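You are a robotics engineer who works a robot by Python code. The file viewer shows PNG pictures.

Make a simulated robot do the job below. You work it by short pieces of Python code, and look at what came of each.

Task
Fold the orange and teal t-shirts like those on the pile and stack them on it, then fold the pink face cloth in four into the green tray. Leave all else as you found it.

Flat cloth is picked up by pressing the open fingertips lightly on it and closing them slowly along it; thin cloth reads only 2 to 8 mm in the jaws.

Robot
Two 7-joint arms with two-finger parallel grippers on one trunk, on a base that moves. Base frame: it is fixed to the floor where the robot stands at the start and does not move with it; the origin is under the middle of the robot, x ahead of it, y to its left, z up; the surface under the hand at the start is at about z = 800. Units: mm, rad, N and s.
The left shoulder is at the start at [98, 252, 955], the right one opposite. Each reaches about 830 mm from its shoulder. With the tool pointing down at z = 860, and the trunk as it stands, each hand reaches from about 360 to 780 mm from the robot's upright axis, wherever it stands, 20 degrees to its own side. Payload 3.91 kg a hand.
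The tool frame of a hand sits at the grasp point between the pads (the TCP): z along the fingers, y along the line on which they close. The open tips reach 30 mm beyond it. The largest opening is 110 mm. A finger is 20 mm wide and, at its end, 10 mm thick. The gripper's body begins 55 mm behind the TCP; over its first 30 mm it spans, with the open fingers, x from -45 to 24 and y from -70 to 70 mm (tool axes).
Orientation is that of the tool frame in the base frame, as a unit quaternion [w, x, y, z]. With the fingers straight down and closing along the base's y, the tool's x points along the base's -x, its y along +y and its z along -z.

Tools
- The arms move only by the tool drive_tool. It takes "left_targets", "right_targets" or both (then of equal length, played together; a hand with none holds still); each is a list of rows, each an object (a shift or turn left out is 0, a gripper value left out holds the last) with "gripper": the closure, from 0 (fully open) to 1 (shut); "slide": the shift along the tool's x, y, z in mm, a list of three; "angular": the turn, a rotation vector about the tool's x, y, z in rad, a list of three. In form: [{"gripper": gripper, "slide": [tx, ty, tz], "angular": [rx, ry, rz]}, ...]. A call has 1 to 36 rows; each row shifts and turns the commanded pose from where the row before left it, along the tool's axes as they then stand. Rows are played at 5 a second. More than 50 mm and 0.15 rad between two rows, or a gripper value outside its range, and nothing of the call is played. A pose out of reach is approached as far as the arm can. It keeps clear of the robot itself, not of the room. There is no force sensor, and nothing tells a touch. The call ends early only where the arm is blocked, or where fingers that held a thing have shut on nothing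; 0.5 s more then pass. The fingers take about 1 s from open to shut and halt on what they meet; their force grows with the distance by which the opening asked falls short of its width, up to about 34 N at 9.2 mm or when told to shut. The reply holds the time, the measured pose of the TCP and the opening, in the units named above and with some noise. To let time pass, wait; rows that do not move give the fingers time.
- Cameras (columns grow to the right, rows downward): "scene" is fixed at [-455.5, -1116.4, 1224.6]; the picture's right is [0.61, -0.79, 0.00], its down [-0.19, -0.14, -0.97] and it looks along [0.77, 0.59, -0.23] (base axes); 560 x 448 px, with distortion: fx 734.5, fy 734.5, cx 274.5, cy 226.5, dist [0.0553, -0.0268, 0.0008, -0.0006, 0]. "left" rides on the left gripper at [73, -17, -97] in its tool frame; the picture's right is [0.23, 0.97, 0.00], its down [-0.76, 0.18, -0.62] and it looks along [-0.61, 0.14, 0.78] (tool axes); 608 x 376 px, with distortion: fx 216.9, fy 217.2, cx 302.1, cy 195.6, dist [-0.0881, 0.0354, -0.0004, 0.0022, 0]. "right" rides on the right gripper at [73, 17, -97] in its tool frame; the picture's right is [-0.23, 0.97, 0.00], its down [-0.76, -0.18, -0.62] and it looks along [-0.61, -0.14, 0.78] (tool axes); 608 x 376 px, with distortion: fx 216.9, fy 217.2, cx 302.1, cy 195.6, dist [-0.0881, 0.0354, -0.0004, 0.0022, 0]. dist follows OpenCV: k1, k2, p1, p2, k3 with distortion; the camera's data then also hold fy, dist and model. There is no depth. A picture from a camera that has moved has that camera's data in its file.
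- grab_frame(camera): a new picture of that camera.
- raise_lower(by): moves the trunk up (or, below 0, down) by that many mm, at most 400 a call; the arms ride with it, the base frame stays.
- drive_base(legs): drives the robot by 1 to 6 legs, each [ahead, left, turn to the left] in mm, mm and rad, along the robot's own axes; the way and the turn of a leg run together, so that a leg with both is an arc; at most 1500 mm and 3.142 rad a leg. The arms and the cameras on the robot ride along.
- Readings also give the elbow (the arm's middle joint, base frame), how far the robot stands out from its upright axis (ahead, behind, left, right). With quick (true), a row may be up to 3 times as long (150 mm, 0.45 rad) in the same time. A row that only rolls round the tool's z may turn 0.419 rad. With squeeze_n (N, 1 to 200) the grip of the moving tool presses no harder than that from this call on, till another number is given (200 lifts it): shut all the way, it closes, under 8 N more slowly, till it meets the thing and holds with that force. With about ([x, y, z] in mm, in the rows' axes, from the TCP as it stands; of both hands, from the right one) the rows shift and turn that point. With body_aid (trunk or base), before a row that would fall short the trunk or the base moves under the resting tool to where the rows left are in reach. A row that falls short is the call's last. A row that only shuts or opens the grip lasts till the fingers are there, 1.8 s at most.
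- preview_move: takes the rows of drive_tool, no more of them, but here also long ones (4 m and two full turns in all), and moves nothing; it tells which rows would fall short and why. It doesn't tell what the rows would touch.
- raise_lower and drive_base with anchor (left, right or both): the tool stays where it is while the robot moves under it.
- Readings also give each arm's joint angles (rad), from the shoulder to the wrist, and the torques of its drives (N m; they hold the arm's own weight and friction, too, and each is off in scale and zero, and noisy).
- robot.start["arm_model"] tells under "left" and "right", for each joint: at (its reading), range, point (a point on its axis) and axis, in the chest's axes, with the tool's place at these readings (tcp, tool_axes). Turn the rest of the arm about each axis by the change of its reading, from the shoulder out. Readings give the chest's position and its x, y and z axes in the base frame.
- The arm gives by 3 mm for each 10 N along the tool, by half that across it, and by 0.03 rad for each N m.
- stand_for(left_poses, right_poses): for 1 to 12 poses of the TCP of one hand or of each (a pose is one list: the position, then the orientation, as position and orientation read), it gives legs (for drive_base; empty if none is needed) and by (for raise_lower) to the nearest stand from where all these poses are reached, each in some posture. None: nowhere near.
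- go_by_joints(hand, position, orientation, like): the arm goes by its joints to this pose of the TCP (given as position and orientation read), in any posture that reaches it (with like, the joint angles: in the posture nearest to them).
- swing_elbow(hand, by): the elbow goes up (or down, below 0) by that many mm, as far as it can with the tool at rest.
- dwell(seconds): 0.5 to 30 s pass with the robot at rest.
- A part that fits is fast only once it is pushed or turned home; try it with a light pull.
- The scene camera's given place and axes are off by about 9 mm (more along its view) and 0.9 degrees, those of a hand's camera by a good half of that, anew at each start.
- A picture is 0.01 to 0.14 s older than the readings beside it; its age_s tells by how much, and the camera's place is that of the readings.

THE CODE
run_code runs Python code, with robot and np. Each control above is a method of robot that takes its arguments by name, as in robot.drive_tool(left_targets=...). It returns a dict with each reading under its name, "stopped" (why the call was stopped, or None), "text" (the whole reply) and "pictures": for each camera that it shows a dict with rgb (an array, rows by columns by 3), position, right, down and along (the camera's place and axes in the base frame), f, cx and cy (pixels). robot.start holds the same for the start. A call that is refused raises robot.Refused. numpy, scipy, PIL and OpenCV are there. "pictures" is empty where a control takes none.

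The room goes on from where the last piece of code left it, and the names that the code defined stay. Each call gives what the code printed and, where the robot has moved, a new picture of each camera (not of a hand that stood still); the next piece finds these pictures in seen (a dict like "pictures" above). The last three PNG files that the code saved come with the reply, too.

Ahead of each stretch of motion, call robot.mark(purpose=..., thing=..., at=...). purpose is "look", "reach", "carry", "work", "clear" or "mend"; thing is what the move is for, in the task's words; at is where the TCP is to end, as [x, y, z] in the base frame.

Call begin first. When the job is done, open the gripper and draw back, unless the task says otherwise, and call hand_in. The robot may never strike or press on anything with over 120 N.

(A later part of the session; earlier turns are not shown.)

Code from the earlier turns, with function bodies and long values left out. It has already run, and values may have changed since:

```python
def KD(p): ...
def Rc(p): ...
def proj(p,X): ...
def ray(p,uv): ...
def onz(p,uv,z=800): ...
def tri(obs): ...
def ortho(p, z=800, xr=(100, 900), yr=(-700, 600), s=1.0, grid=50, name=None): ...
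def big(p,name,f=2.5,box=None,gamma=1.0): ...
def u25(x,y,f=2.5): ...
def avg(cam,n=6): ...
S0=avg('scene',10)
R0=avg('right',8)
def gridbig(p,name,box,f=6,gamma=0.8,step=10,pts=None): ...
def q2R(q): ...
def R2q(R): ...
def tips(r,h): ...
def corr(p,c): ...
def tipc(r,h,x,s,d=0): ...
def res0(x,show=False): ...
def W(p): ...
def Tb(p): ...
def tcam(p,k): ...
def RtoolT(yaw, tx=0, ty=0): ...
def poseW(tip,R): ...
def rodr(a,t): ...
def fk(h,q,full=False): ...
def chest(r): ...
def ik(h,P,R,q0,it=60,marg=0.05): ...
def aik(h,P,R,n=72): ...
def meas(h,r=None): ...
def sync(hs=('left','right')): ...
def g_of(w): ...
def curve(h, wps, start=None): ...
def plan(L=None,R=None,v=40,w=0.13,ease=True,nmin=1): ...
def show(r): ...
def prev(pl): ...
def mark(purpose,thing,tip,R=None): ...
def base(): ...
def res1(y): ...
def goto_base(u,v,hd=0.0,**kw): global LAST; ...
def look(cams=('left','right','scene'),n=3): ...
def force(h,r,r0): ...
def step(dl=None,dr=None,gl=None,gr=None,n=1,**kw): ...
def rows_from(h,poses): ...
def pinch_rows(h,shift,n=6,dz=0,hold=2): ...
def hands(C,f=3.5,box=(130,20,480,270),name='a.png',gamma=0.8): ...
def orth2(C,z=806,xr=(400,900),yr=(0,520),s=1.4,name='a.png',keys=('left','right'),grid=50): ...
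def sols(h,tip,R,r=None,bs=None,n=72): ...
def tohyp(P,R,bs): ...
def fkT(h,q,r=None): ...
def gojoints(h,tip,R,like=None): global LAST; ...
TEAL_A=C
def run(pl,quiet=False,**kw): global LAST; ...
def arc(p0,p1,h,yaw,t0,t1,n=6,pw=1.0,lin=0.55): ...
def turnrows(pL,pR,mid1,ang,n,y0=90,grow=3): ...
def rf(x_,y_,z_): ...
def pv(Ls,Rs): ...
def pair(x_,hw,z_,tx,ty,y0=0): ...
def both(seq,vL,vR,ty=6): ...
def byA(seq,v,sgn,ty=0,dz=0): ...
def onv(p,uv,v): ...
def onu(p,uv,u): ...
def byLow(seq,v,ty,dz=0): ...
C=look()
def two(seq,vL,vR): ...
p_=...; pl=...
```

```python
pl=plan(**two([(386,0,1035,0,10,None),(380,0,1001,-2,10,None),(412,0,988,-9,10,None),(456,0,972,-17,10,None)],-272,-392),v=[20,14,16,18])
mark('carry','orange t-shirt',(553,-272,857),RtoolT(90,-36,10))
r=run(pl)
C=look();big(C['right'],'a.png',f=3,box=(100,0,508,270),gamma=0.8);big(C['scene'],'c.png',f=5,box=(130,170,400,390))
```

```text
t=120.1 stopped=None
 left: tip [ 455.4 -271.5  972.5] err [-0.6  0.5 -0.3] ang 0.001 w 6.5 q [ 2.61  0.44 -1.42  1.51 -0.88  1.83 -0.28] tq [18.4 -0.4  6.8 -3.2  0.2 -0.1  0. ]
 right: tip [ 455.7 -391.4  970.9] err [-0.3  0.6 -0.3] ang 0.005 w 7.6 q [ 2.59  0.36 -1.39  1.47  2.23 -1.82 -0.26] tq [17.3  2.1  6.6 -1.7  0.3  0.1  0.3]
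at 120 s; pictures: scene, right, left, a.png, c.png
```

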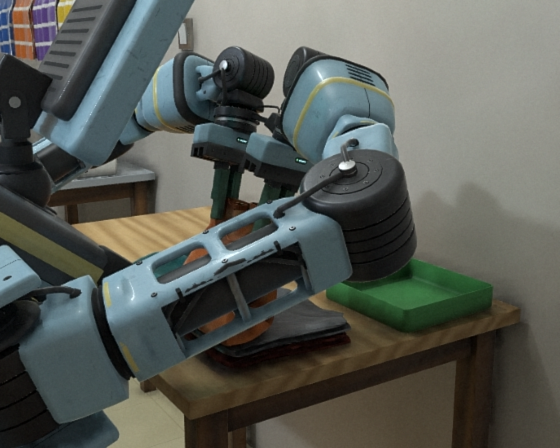

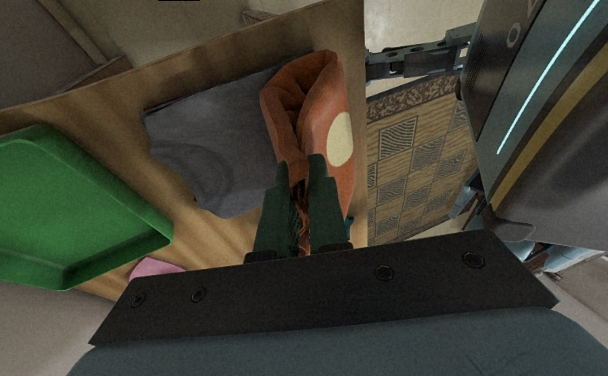

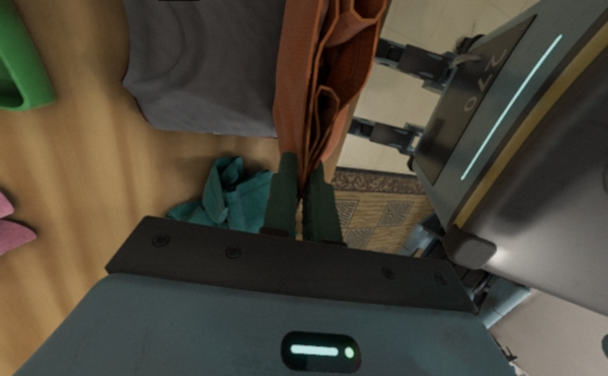

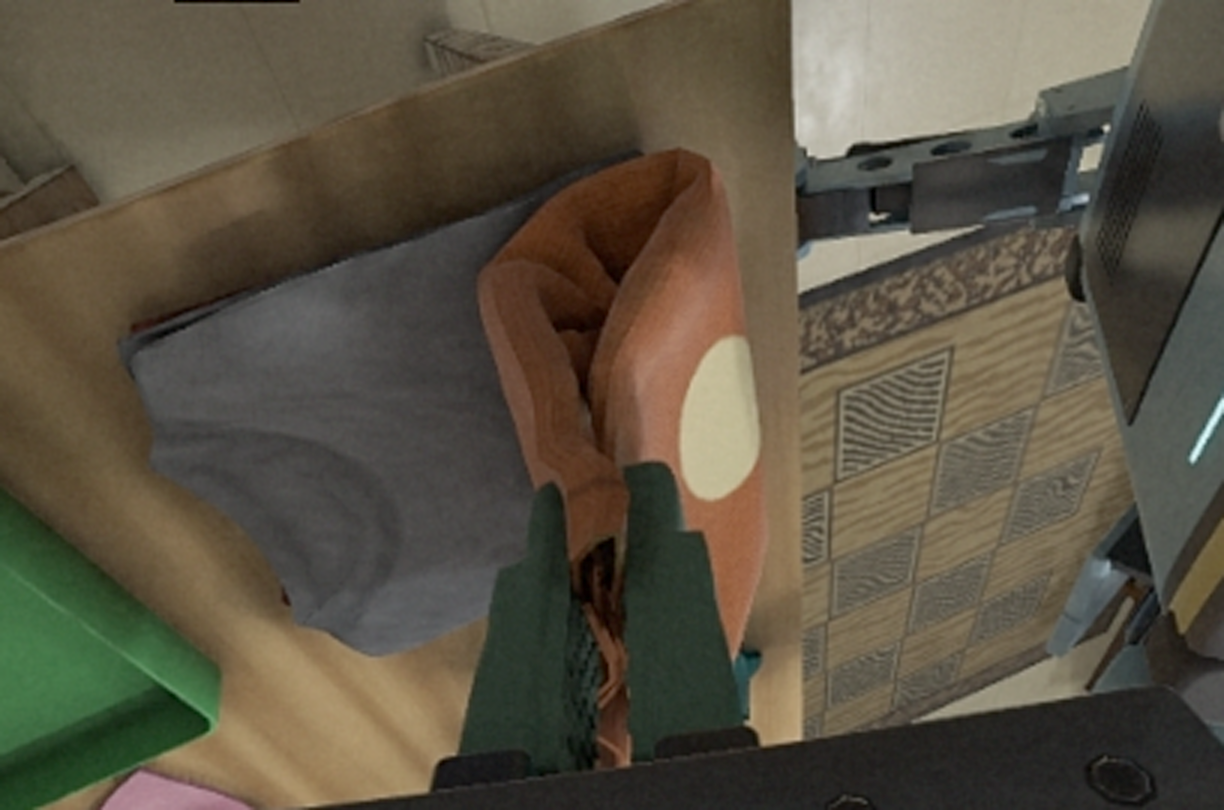

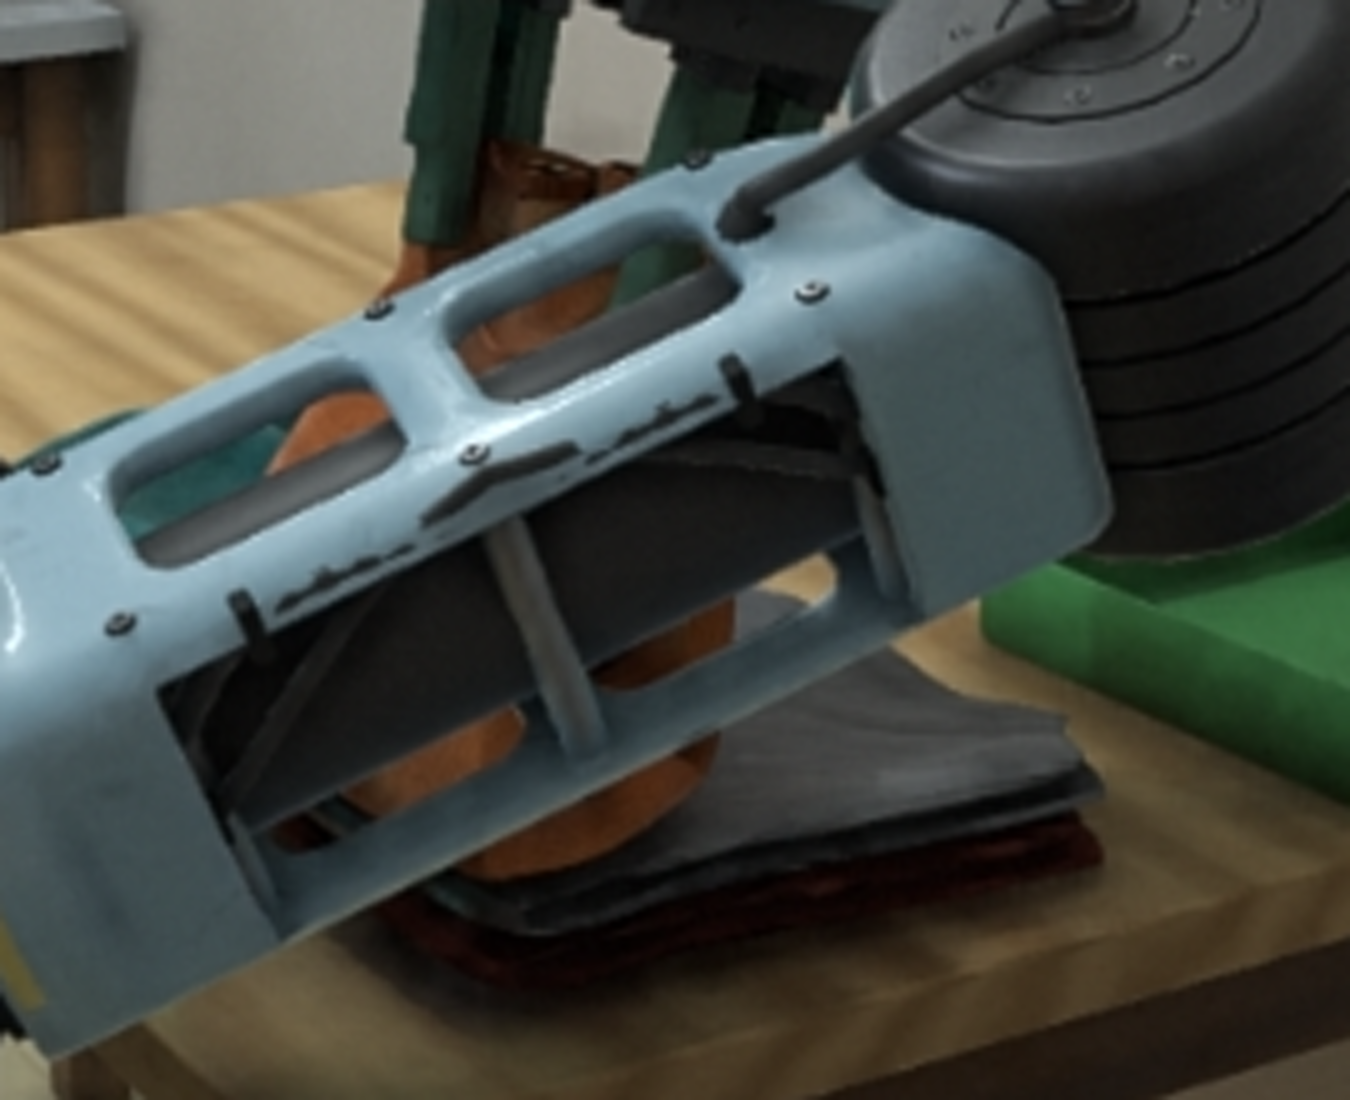

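```python
pl=plan(**two([(502,0,948,-25,10,None),(538,0,905,-32,10,None),(558,0,864,-36,10,None)],-272,-392),v=16)
r=run(pl)
C=look();hands(C,f=2.0,box=(200,0,608,260));big(C['scene'],'c.png',f=5,box=(130,170,400,390));orth2(C,z=852,xr=(340,680),yr=(-480,-180),s=2.2,grid=20,name='b.png')
```

```text
t=123.7 stopped=None
 left: tip [ 556.8 -271.6  864.2] err [-1.2  0.4 -0.6] ang 0.001 w 6.5 q [ 2.41  0.12 -1.7   0.72 -0.83  2.01 -0.77] tq [23.2  0.2  4.7 -2.9  0.4  0.4  0. ]
 right: tip [ 556.5 -391.1  863.4] err [-1.5  0.9  0.2] ang 0.004 w 7.9 q [ 2.43  0.01 -1.79  0.61  2.39 -2.   -0.81] tq [20.8  2.   3.7 -1.5  0.5 -0.3  0.2]
at 124 s; pictures: scene, right, left, a.png, c.png, b.png
```

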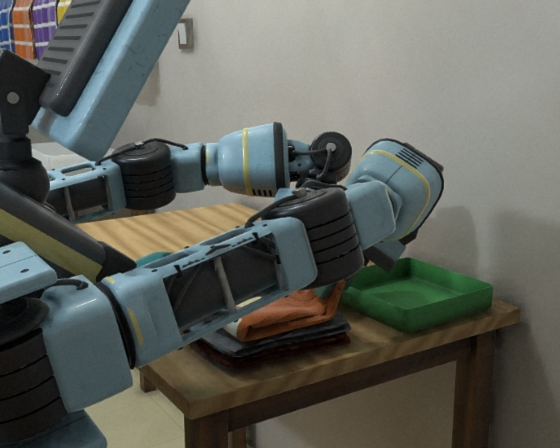

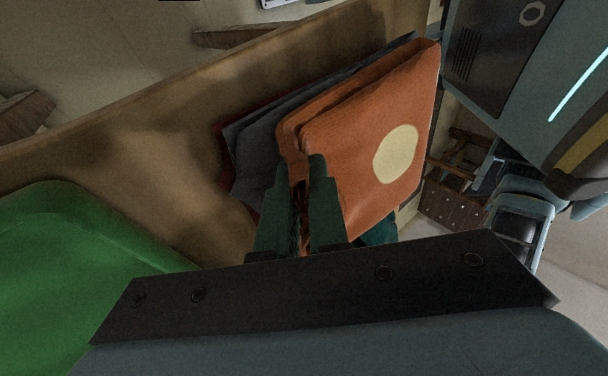

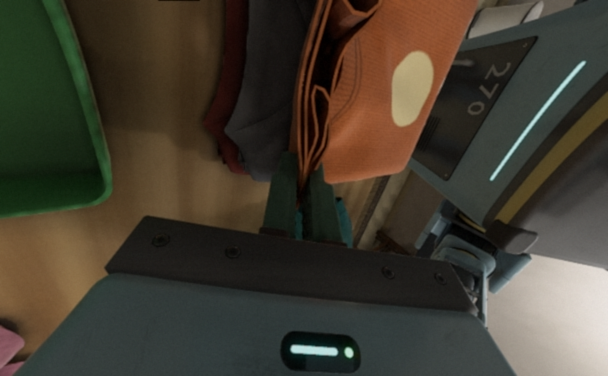

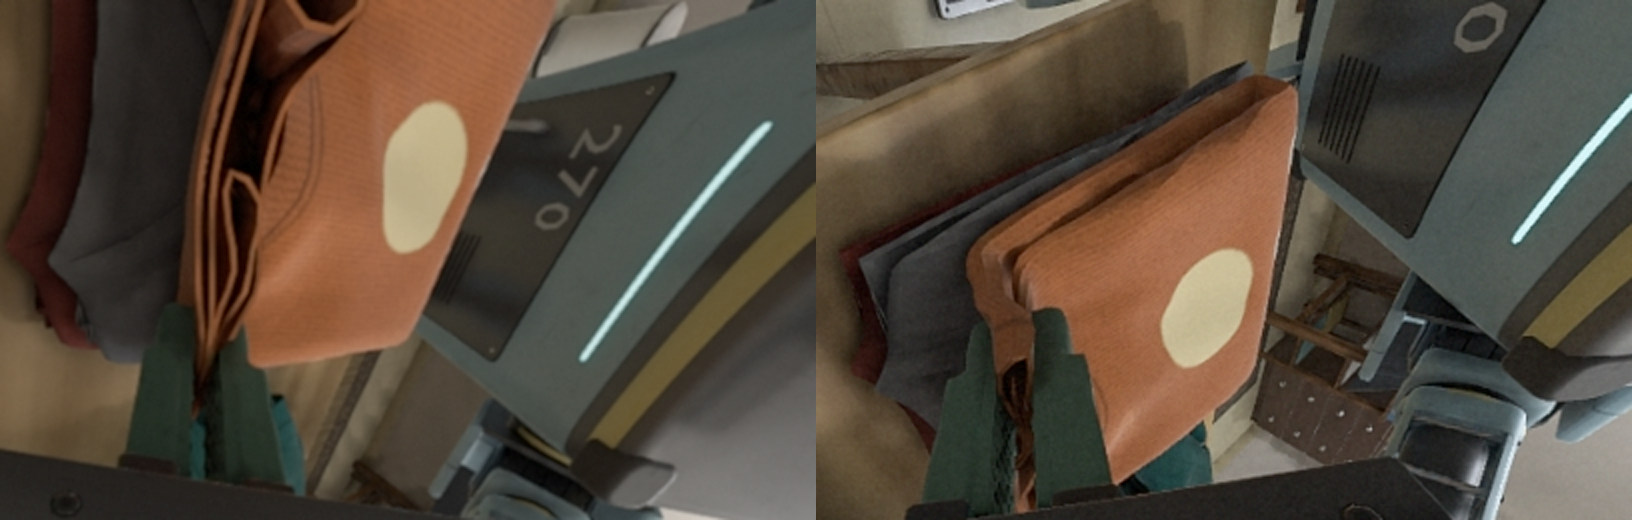

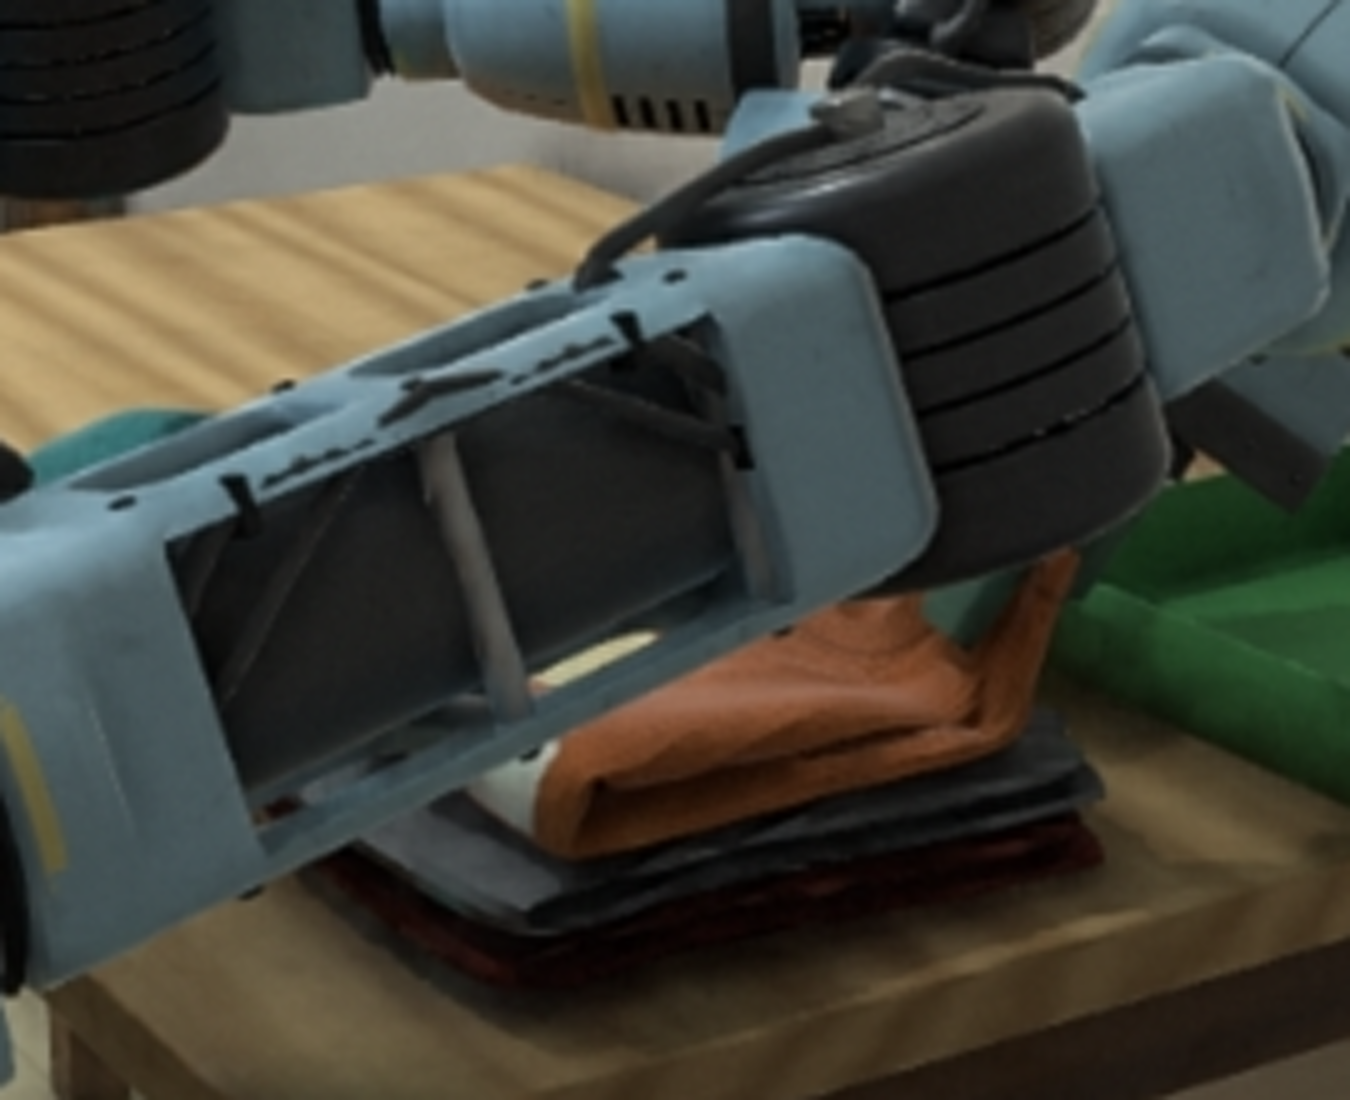

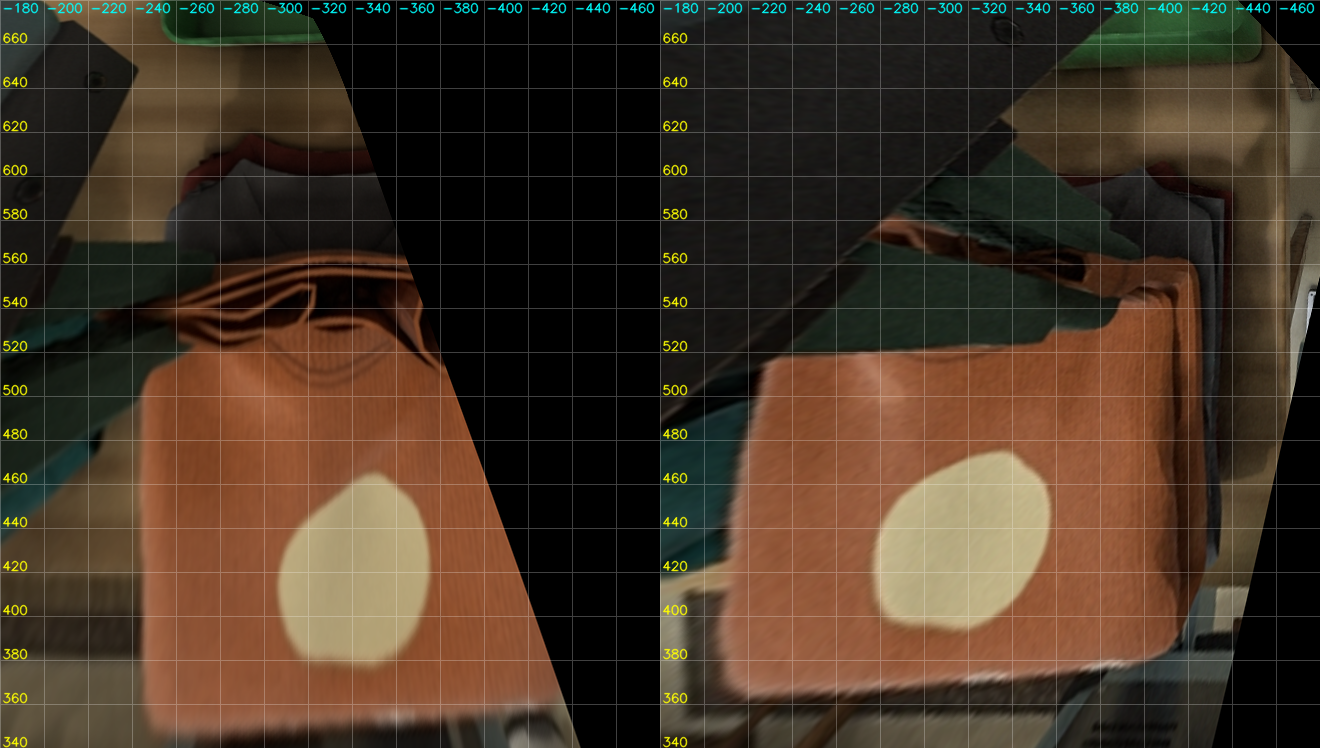

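```python
seq=[(550,870,22,-35),(555,873,34,-31),(564,874,40,-26),(576,873,40,-21),(590,871,40,-16),(603,870,38,-11),(611,882,38,-6),(600,915,38,-2),(570,950,38,0)]
pl={'left':byA(seq,-272,-1,10,0.8),'right':byA(seq,-392,-1,-10,-0.8)}
p_=prev(pl)
if 'every row' in p_['text']:
    mark('clear','orange t-shirt',pl['left'][-1][0])
    r=run(pl)
    C=look();big(C['right'],'a.png',f=2.5,box=(0,0,608,280),gamma=0.8);big(C['scene'],'c.png',f=5,box=(130,170,400,390));orth2(C,z=856,xr=(340,680),yr=(-480,-180),s=2.2,grid=20,name='b.png')
```

```text
preview: every row is in reach
t=128.4 stopped=None
 left: tip [ 593.5 -270.8  950.1] err [-0.5  1.2 -0.7] ang 0.003 w 39.6 q [ 2.68  0.32 -1.68  1.18 -1.08  1.62 -0.67] tq [21.1  0.1  7.  -4.1  0.1 -0.  -0. ]
 right: tip [ 592.7 -391.6  949. ] err [-1.3  0.4 -0.2] ang 0.005 w 36.7 q [ 2.74  0.23 -1.8   1.12  2.17 -1.56 -0.7 ] tq [18.9  1.8  6.2 -3.3  0.3 -0.   0.2]
at 128 s; pictures: scene, right, left, a.png, c.png, b.png
```

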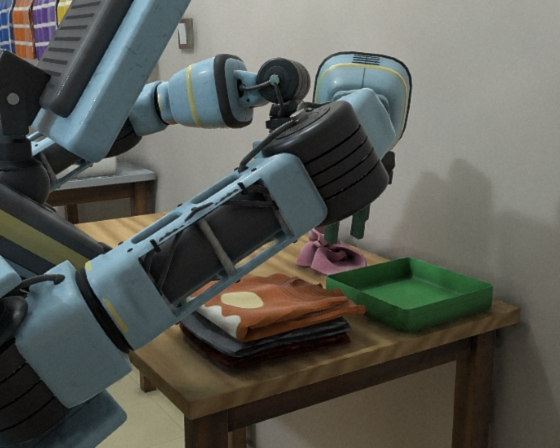

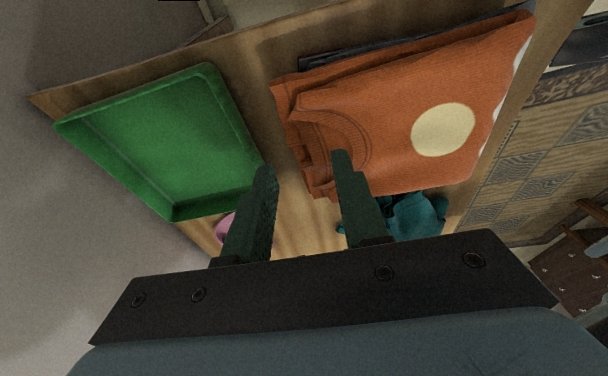

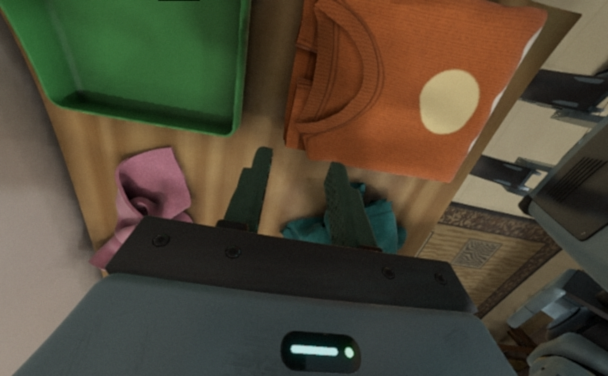

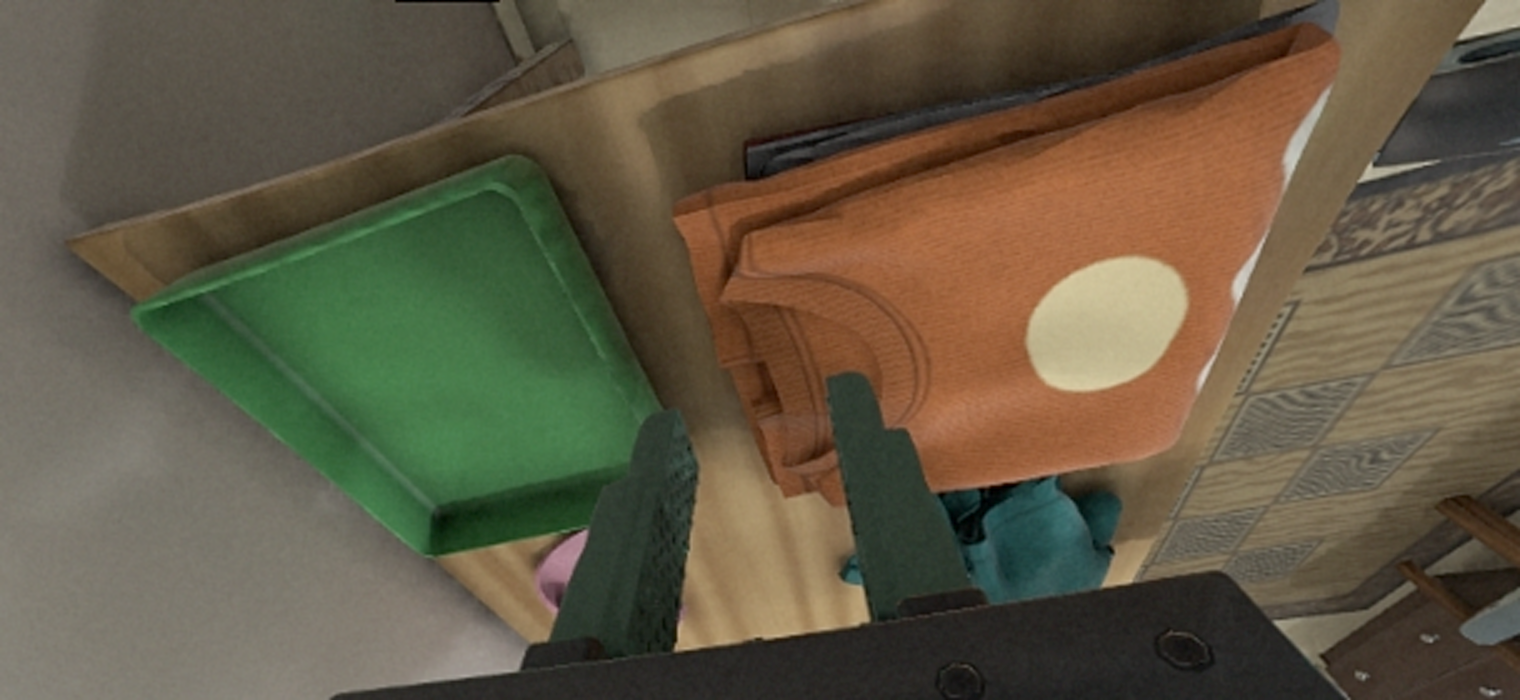

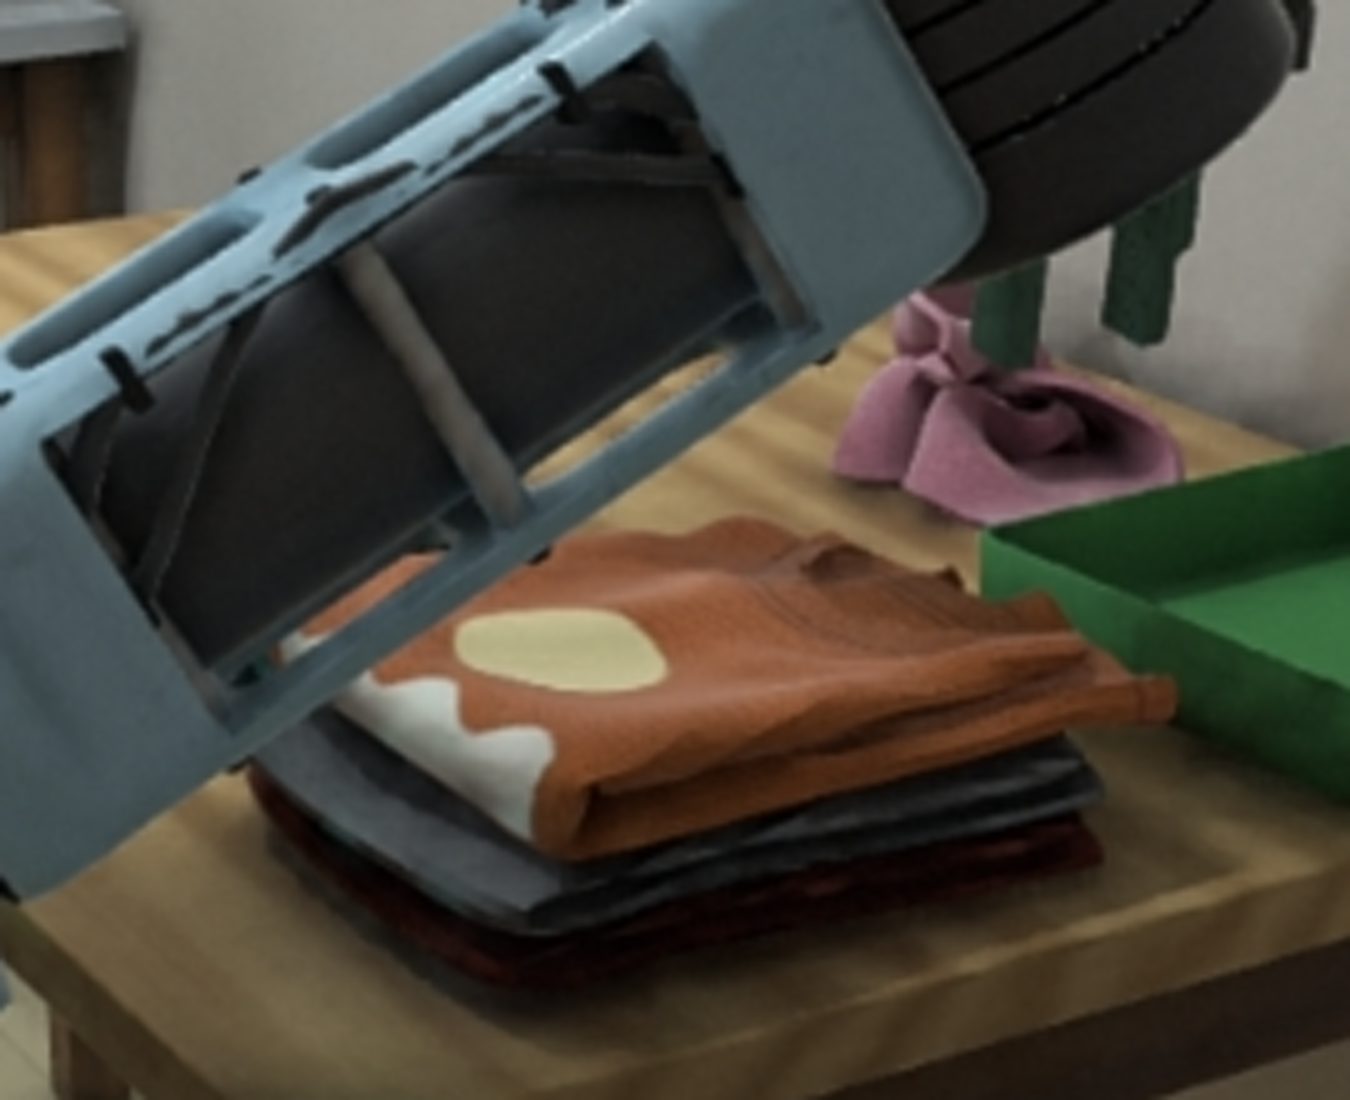

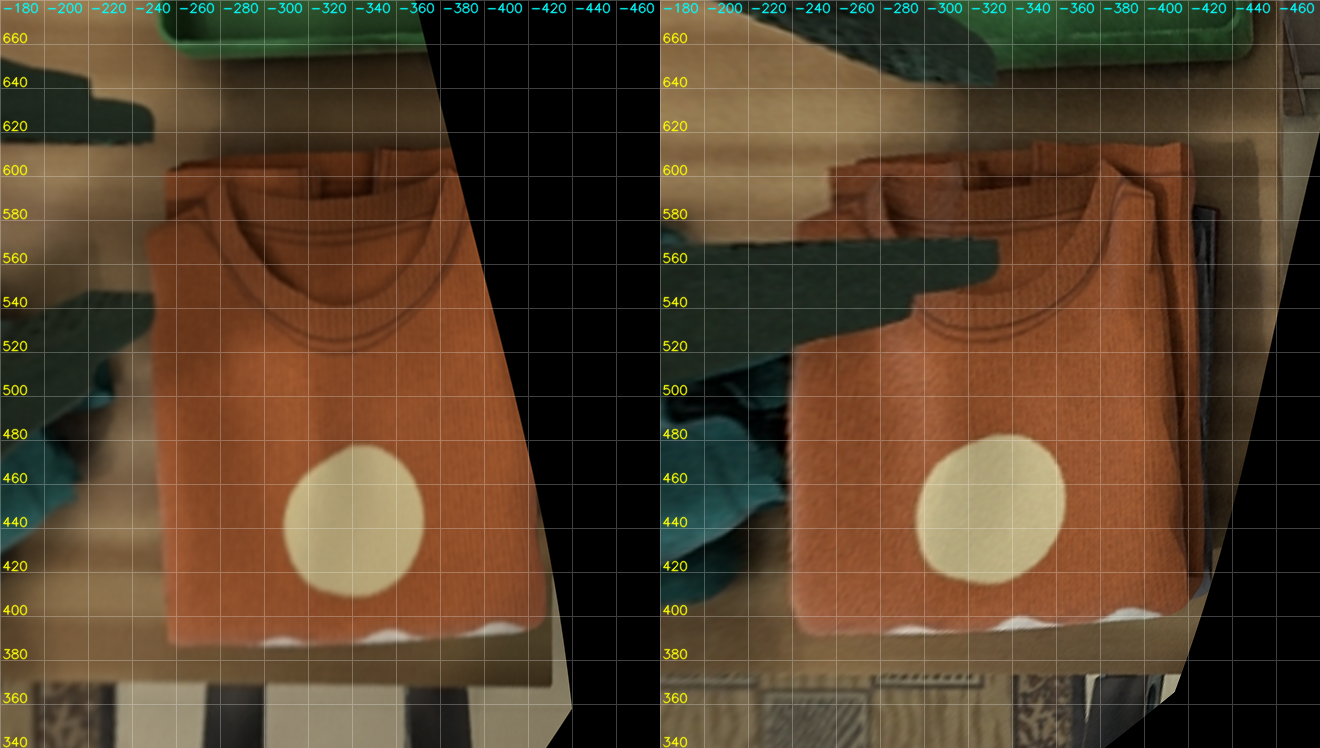

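```python
big(R0,'a.png',f=7,box=(265,0,475,180),gamma=0.7)
big(TEAL_A['right'],'b.png',f=8,box=(195,0,380,145),gamma=0.7)
big(S0,'c.png',f=10,box=(100,240,245,320),gamma=0.6)
```

```text
at 128 s; pictures: a.png, b.png, c.png
```

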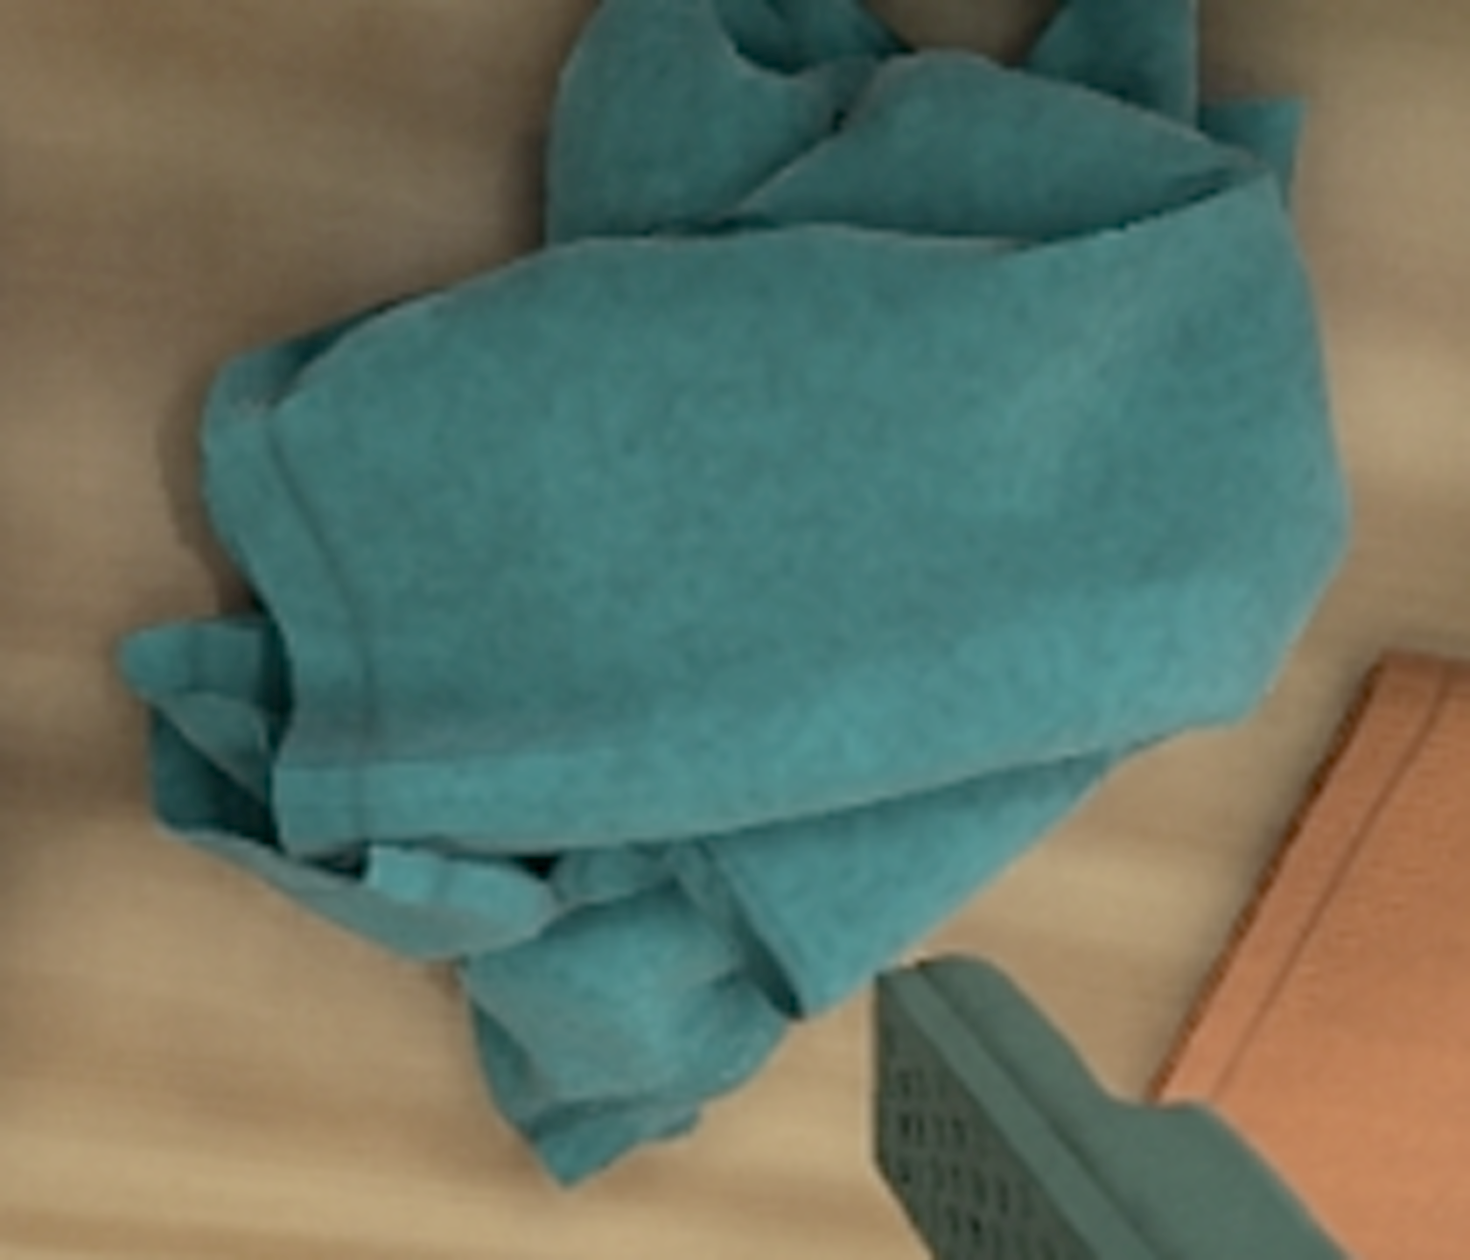

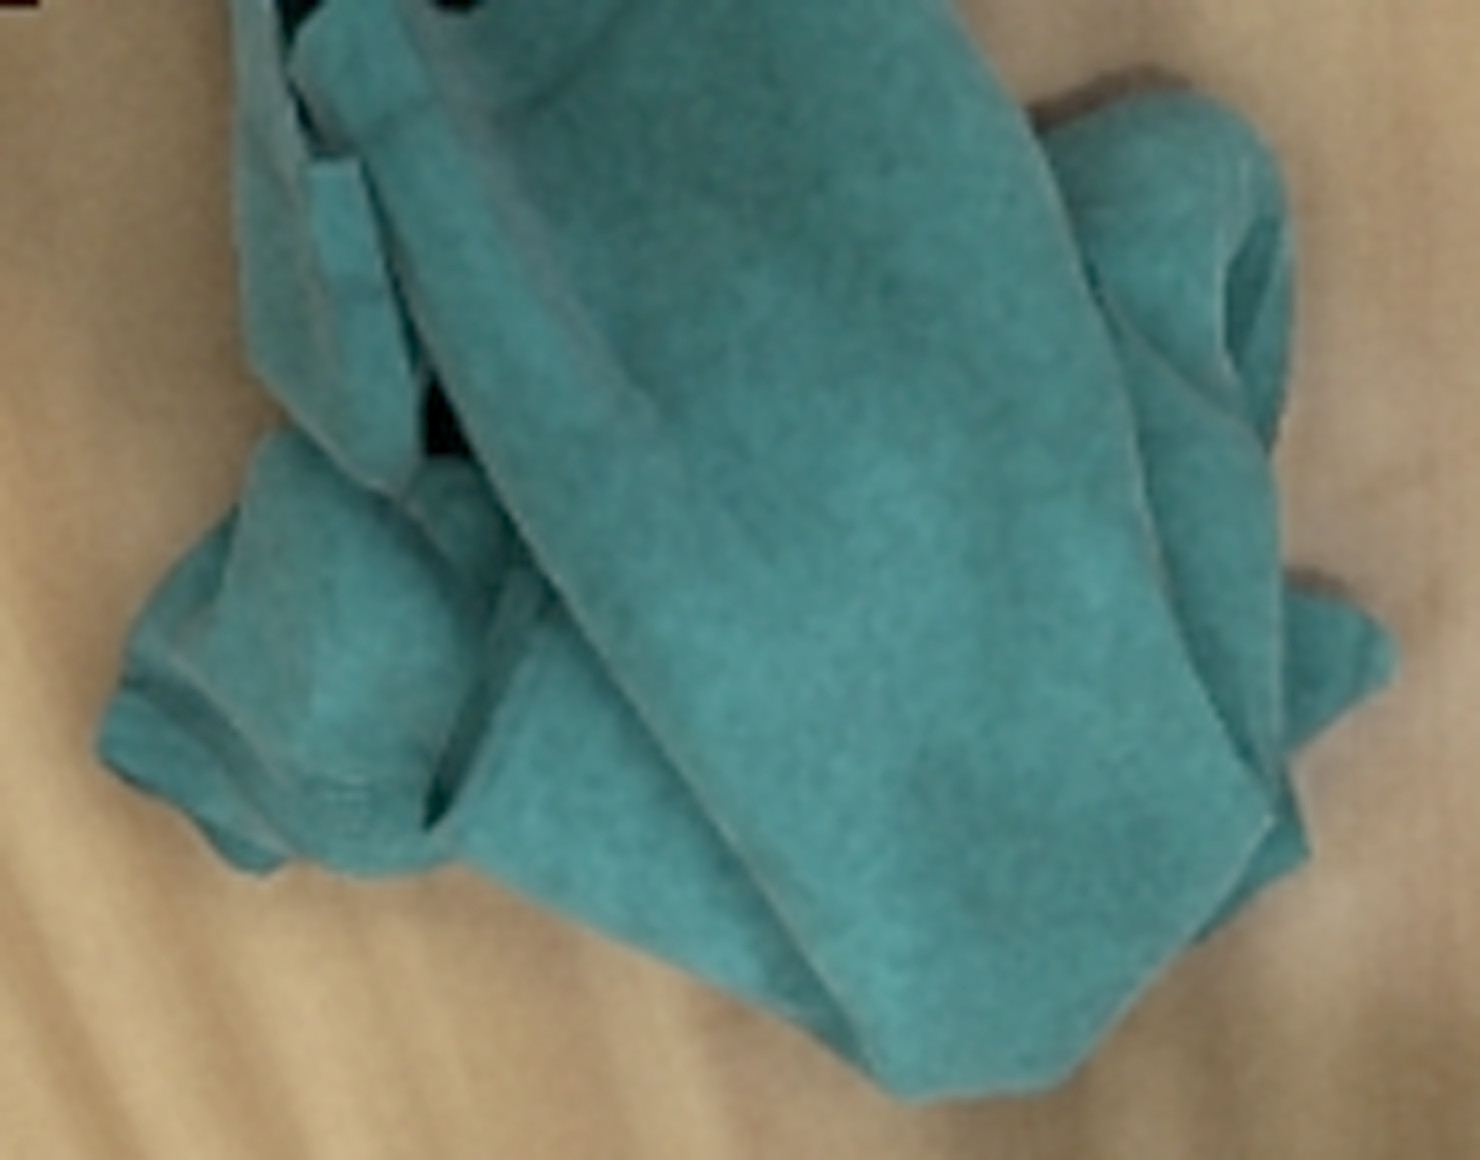

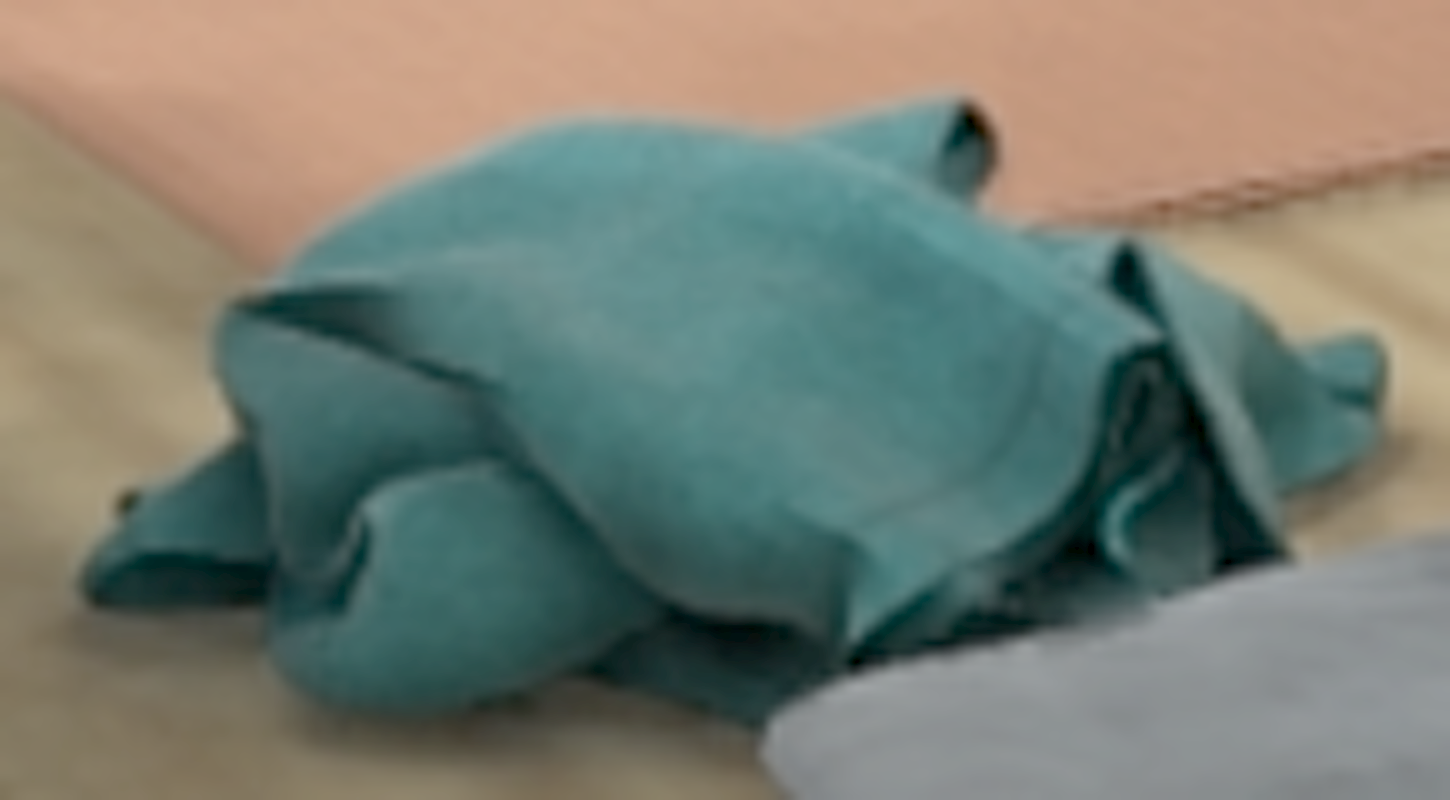

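```python
mark('reach','teal t-shirt',(500,-150,950))
r=goto_base(-20,-110,0.003)
C=look(n=6);TB=C
big(C['right'],'a.png',f=5,box=(290,0,560,220),gamma=0.7);big(C['left'],'b.png',f=5,box=(290,0,560,220),gamma=0.7)
```

```text
t=130.8 stopped=None
 left: tip [586.8 -44.8 949.7] err [0. 0. 0.] ang 0.000 w 39.6 q [ 2.68  0.31 -1.68  1.18 -1.08  1.63 -0.67] tq [21.  -0.2  6.6 -3.8  0.1 -0.1  0. ]
 right: tip [ 587.2 -164.4  948.8] err [0. 0. 0.] ang 0.000 w 36.7 q [ 2.74  0.22 -1.8   1.12  2.17 -1.56 -0.71] tq [18.4  2.1  5.7 -3.1  0.2 -0.   0.2]
base [ -18.84  -119.697    0.001]
at 131 s; pictures: scene, right, left, a.png, b.png
```

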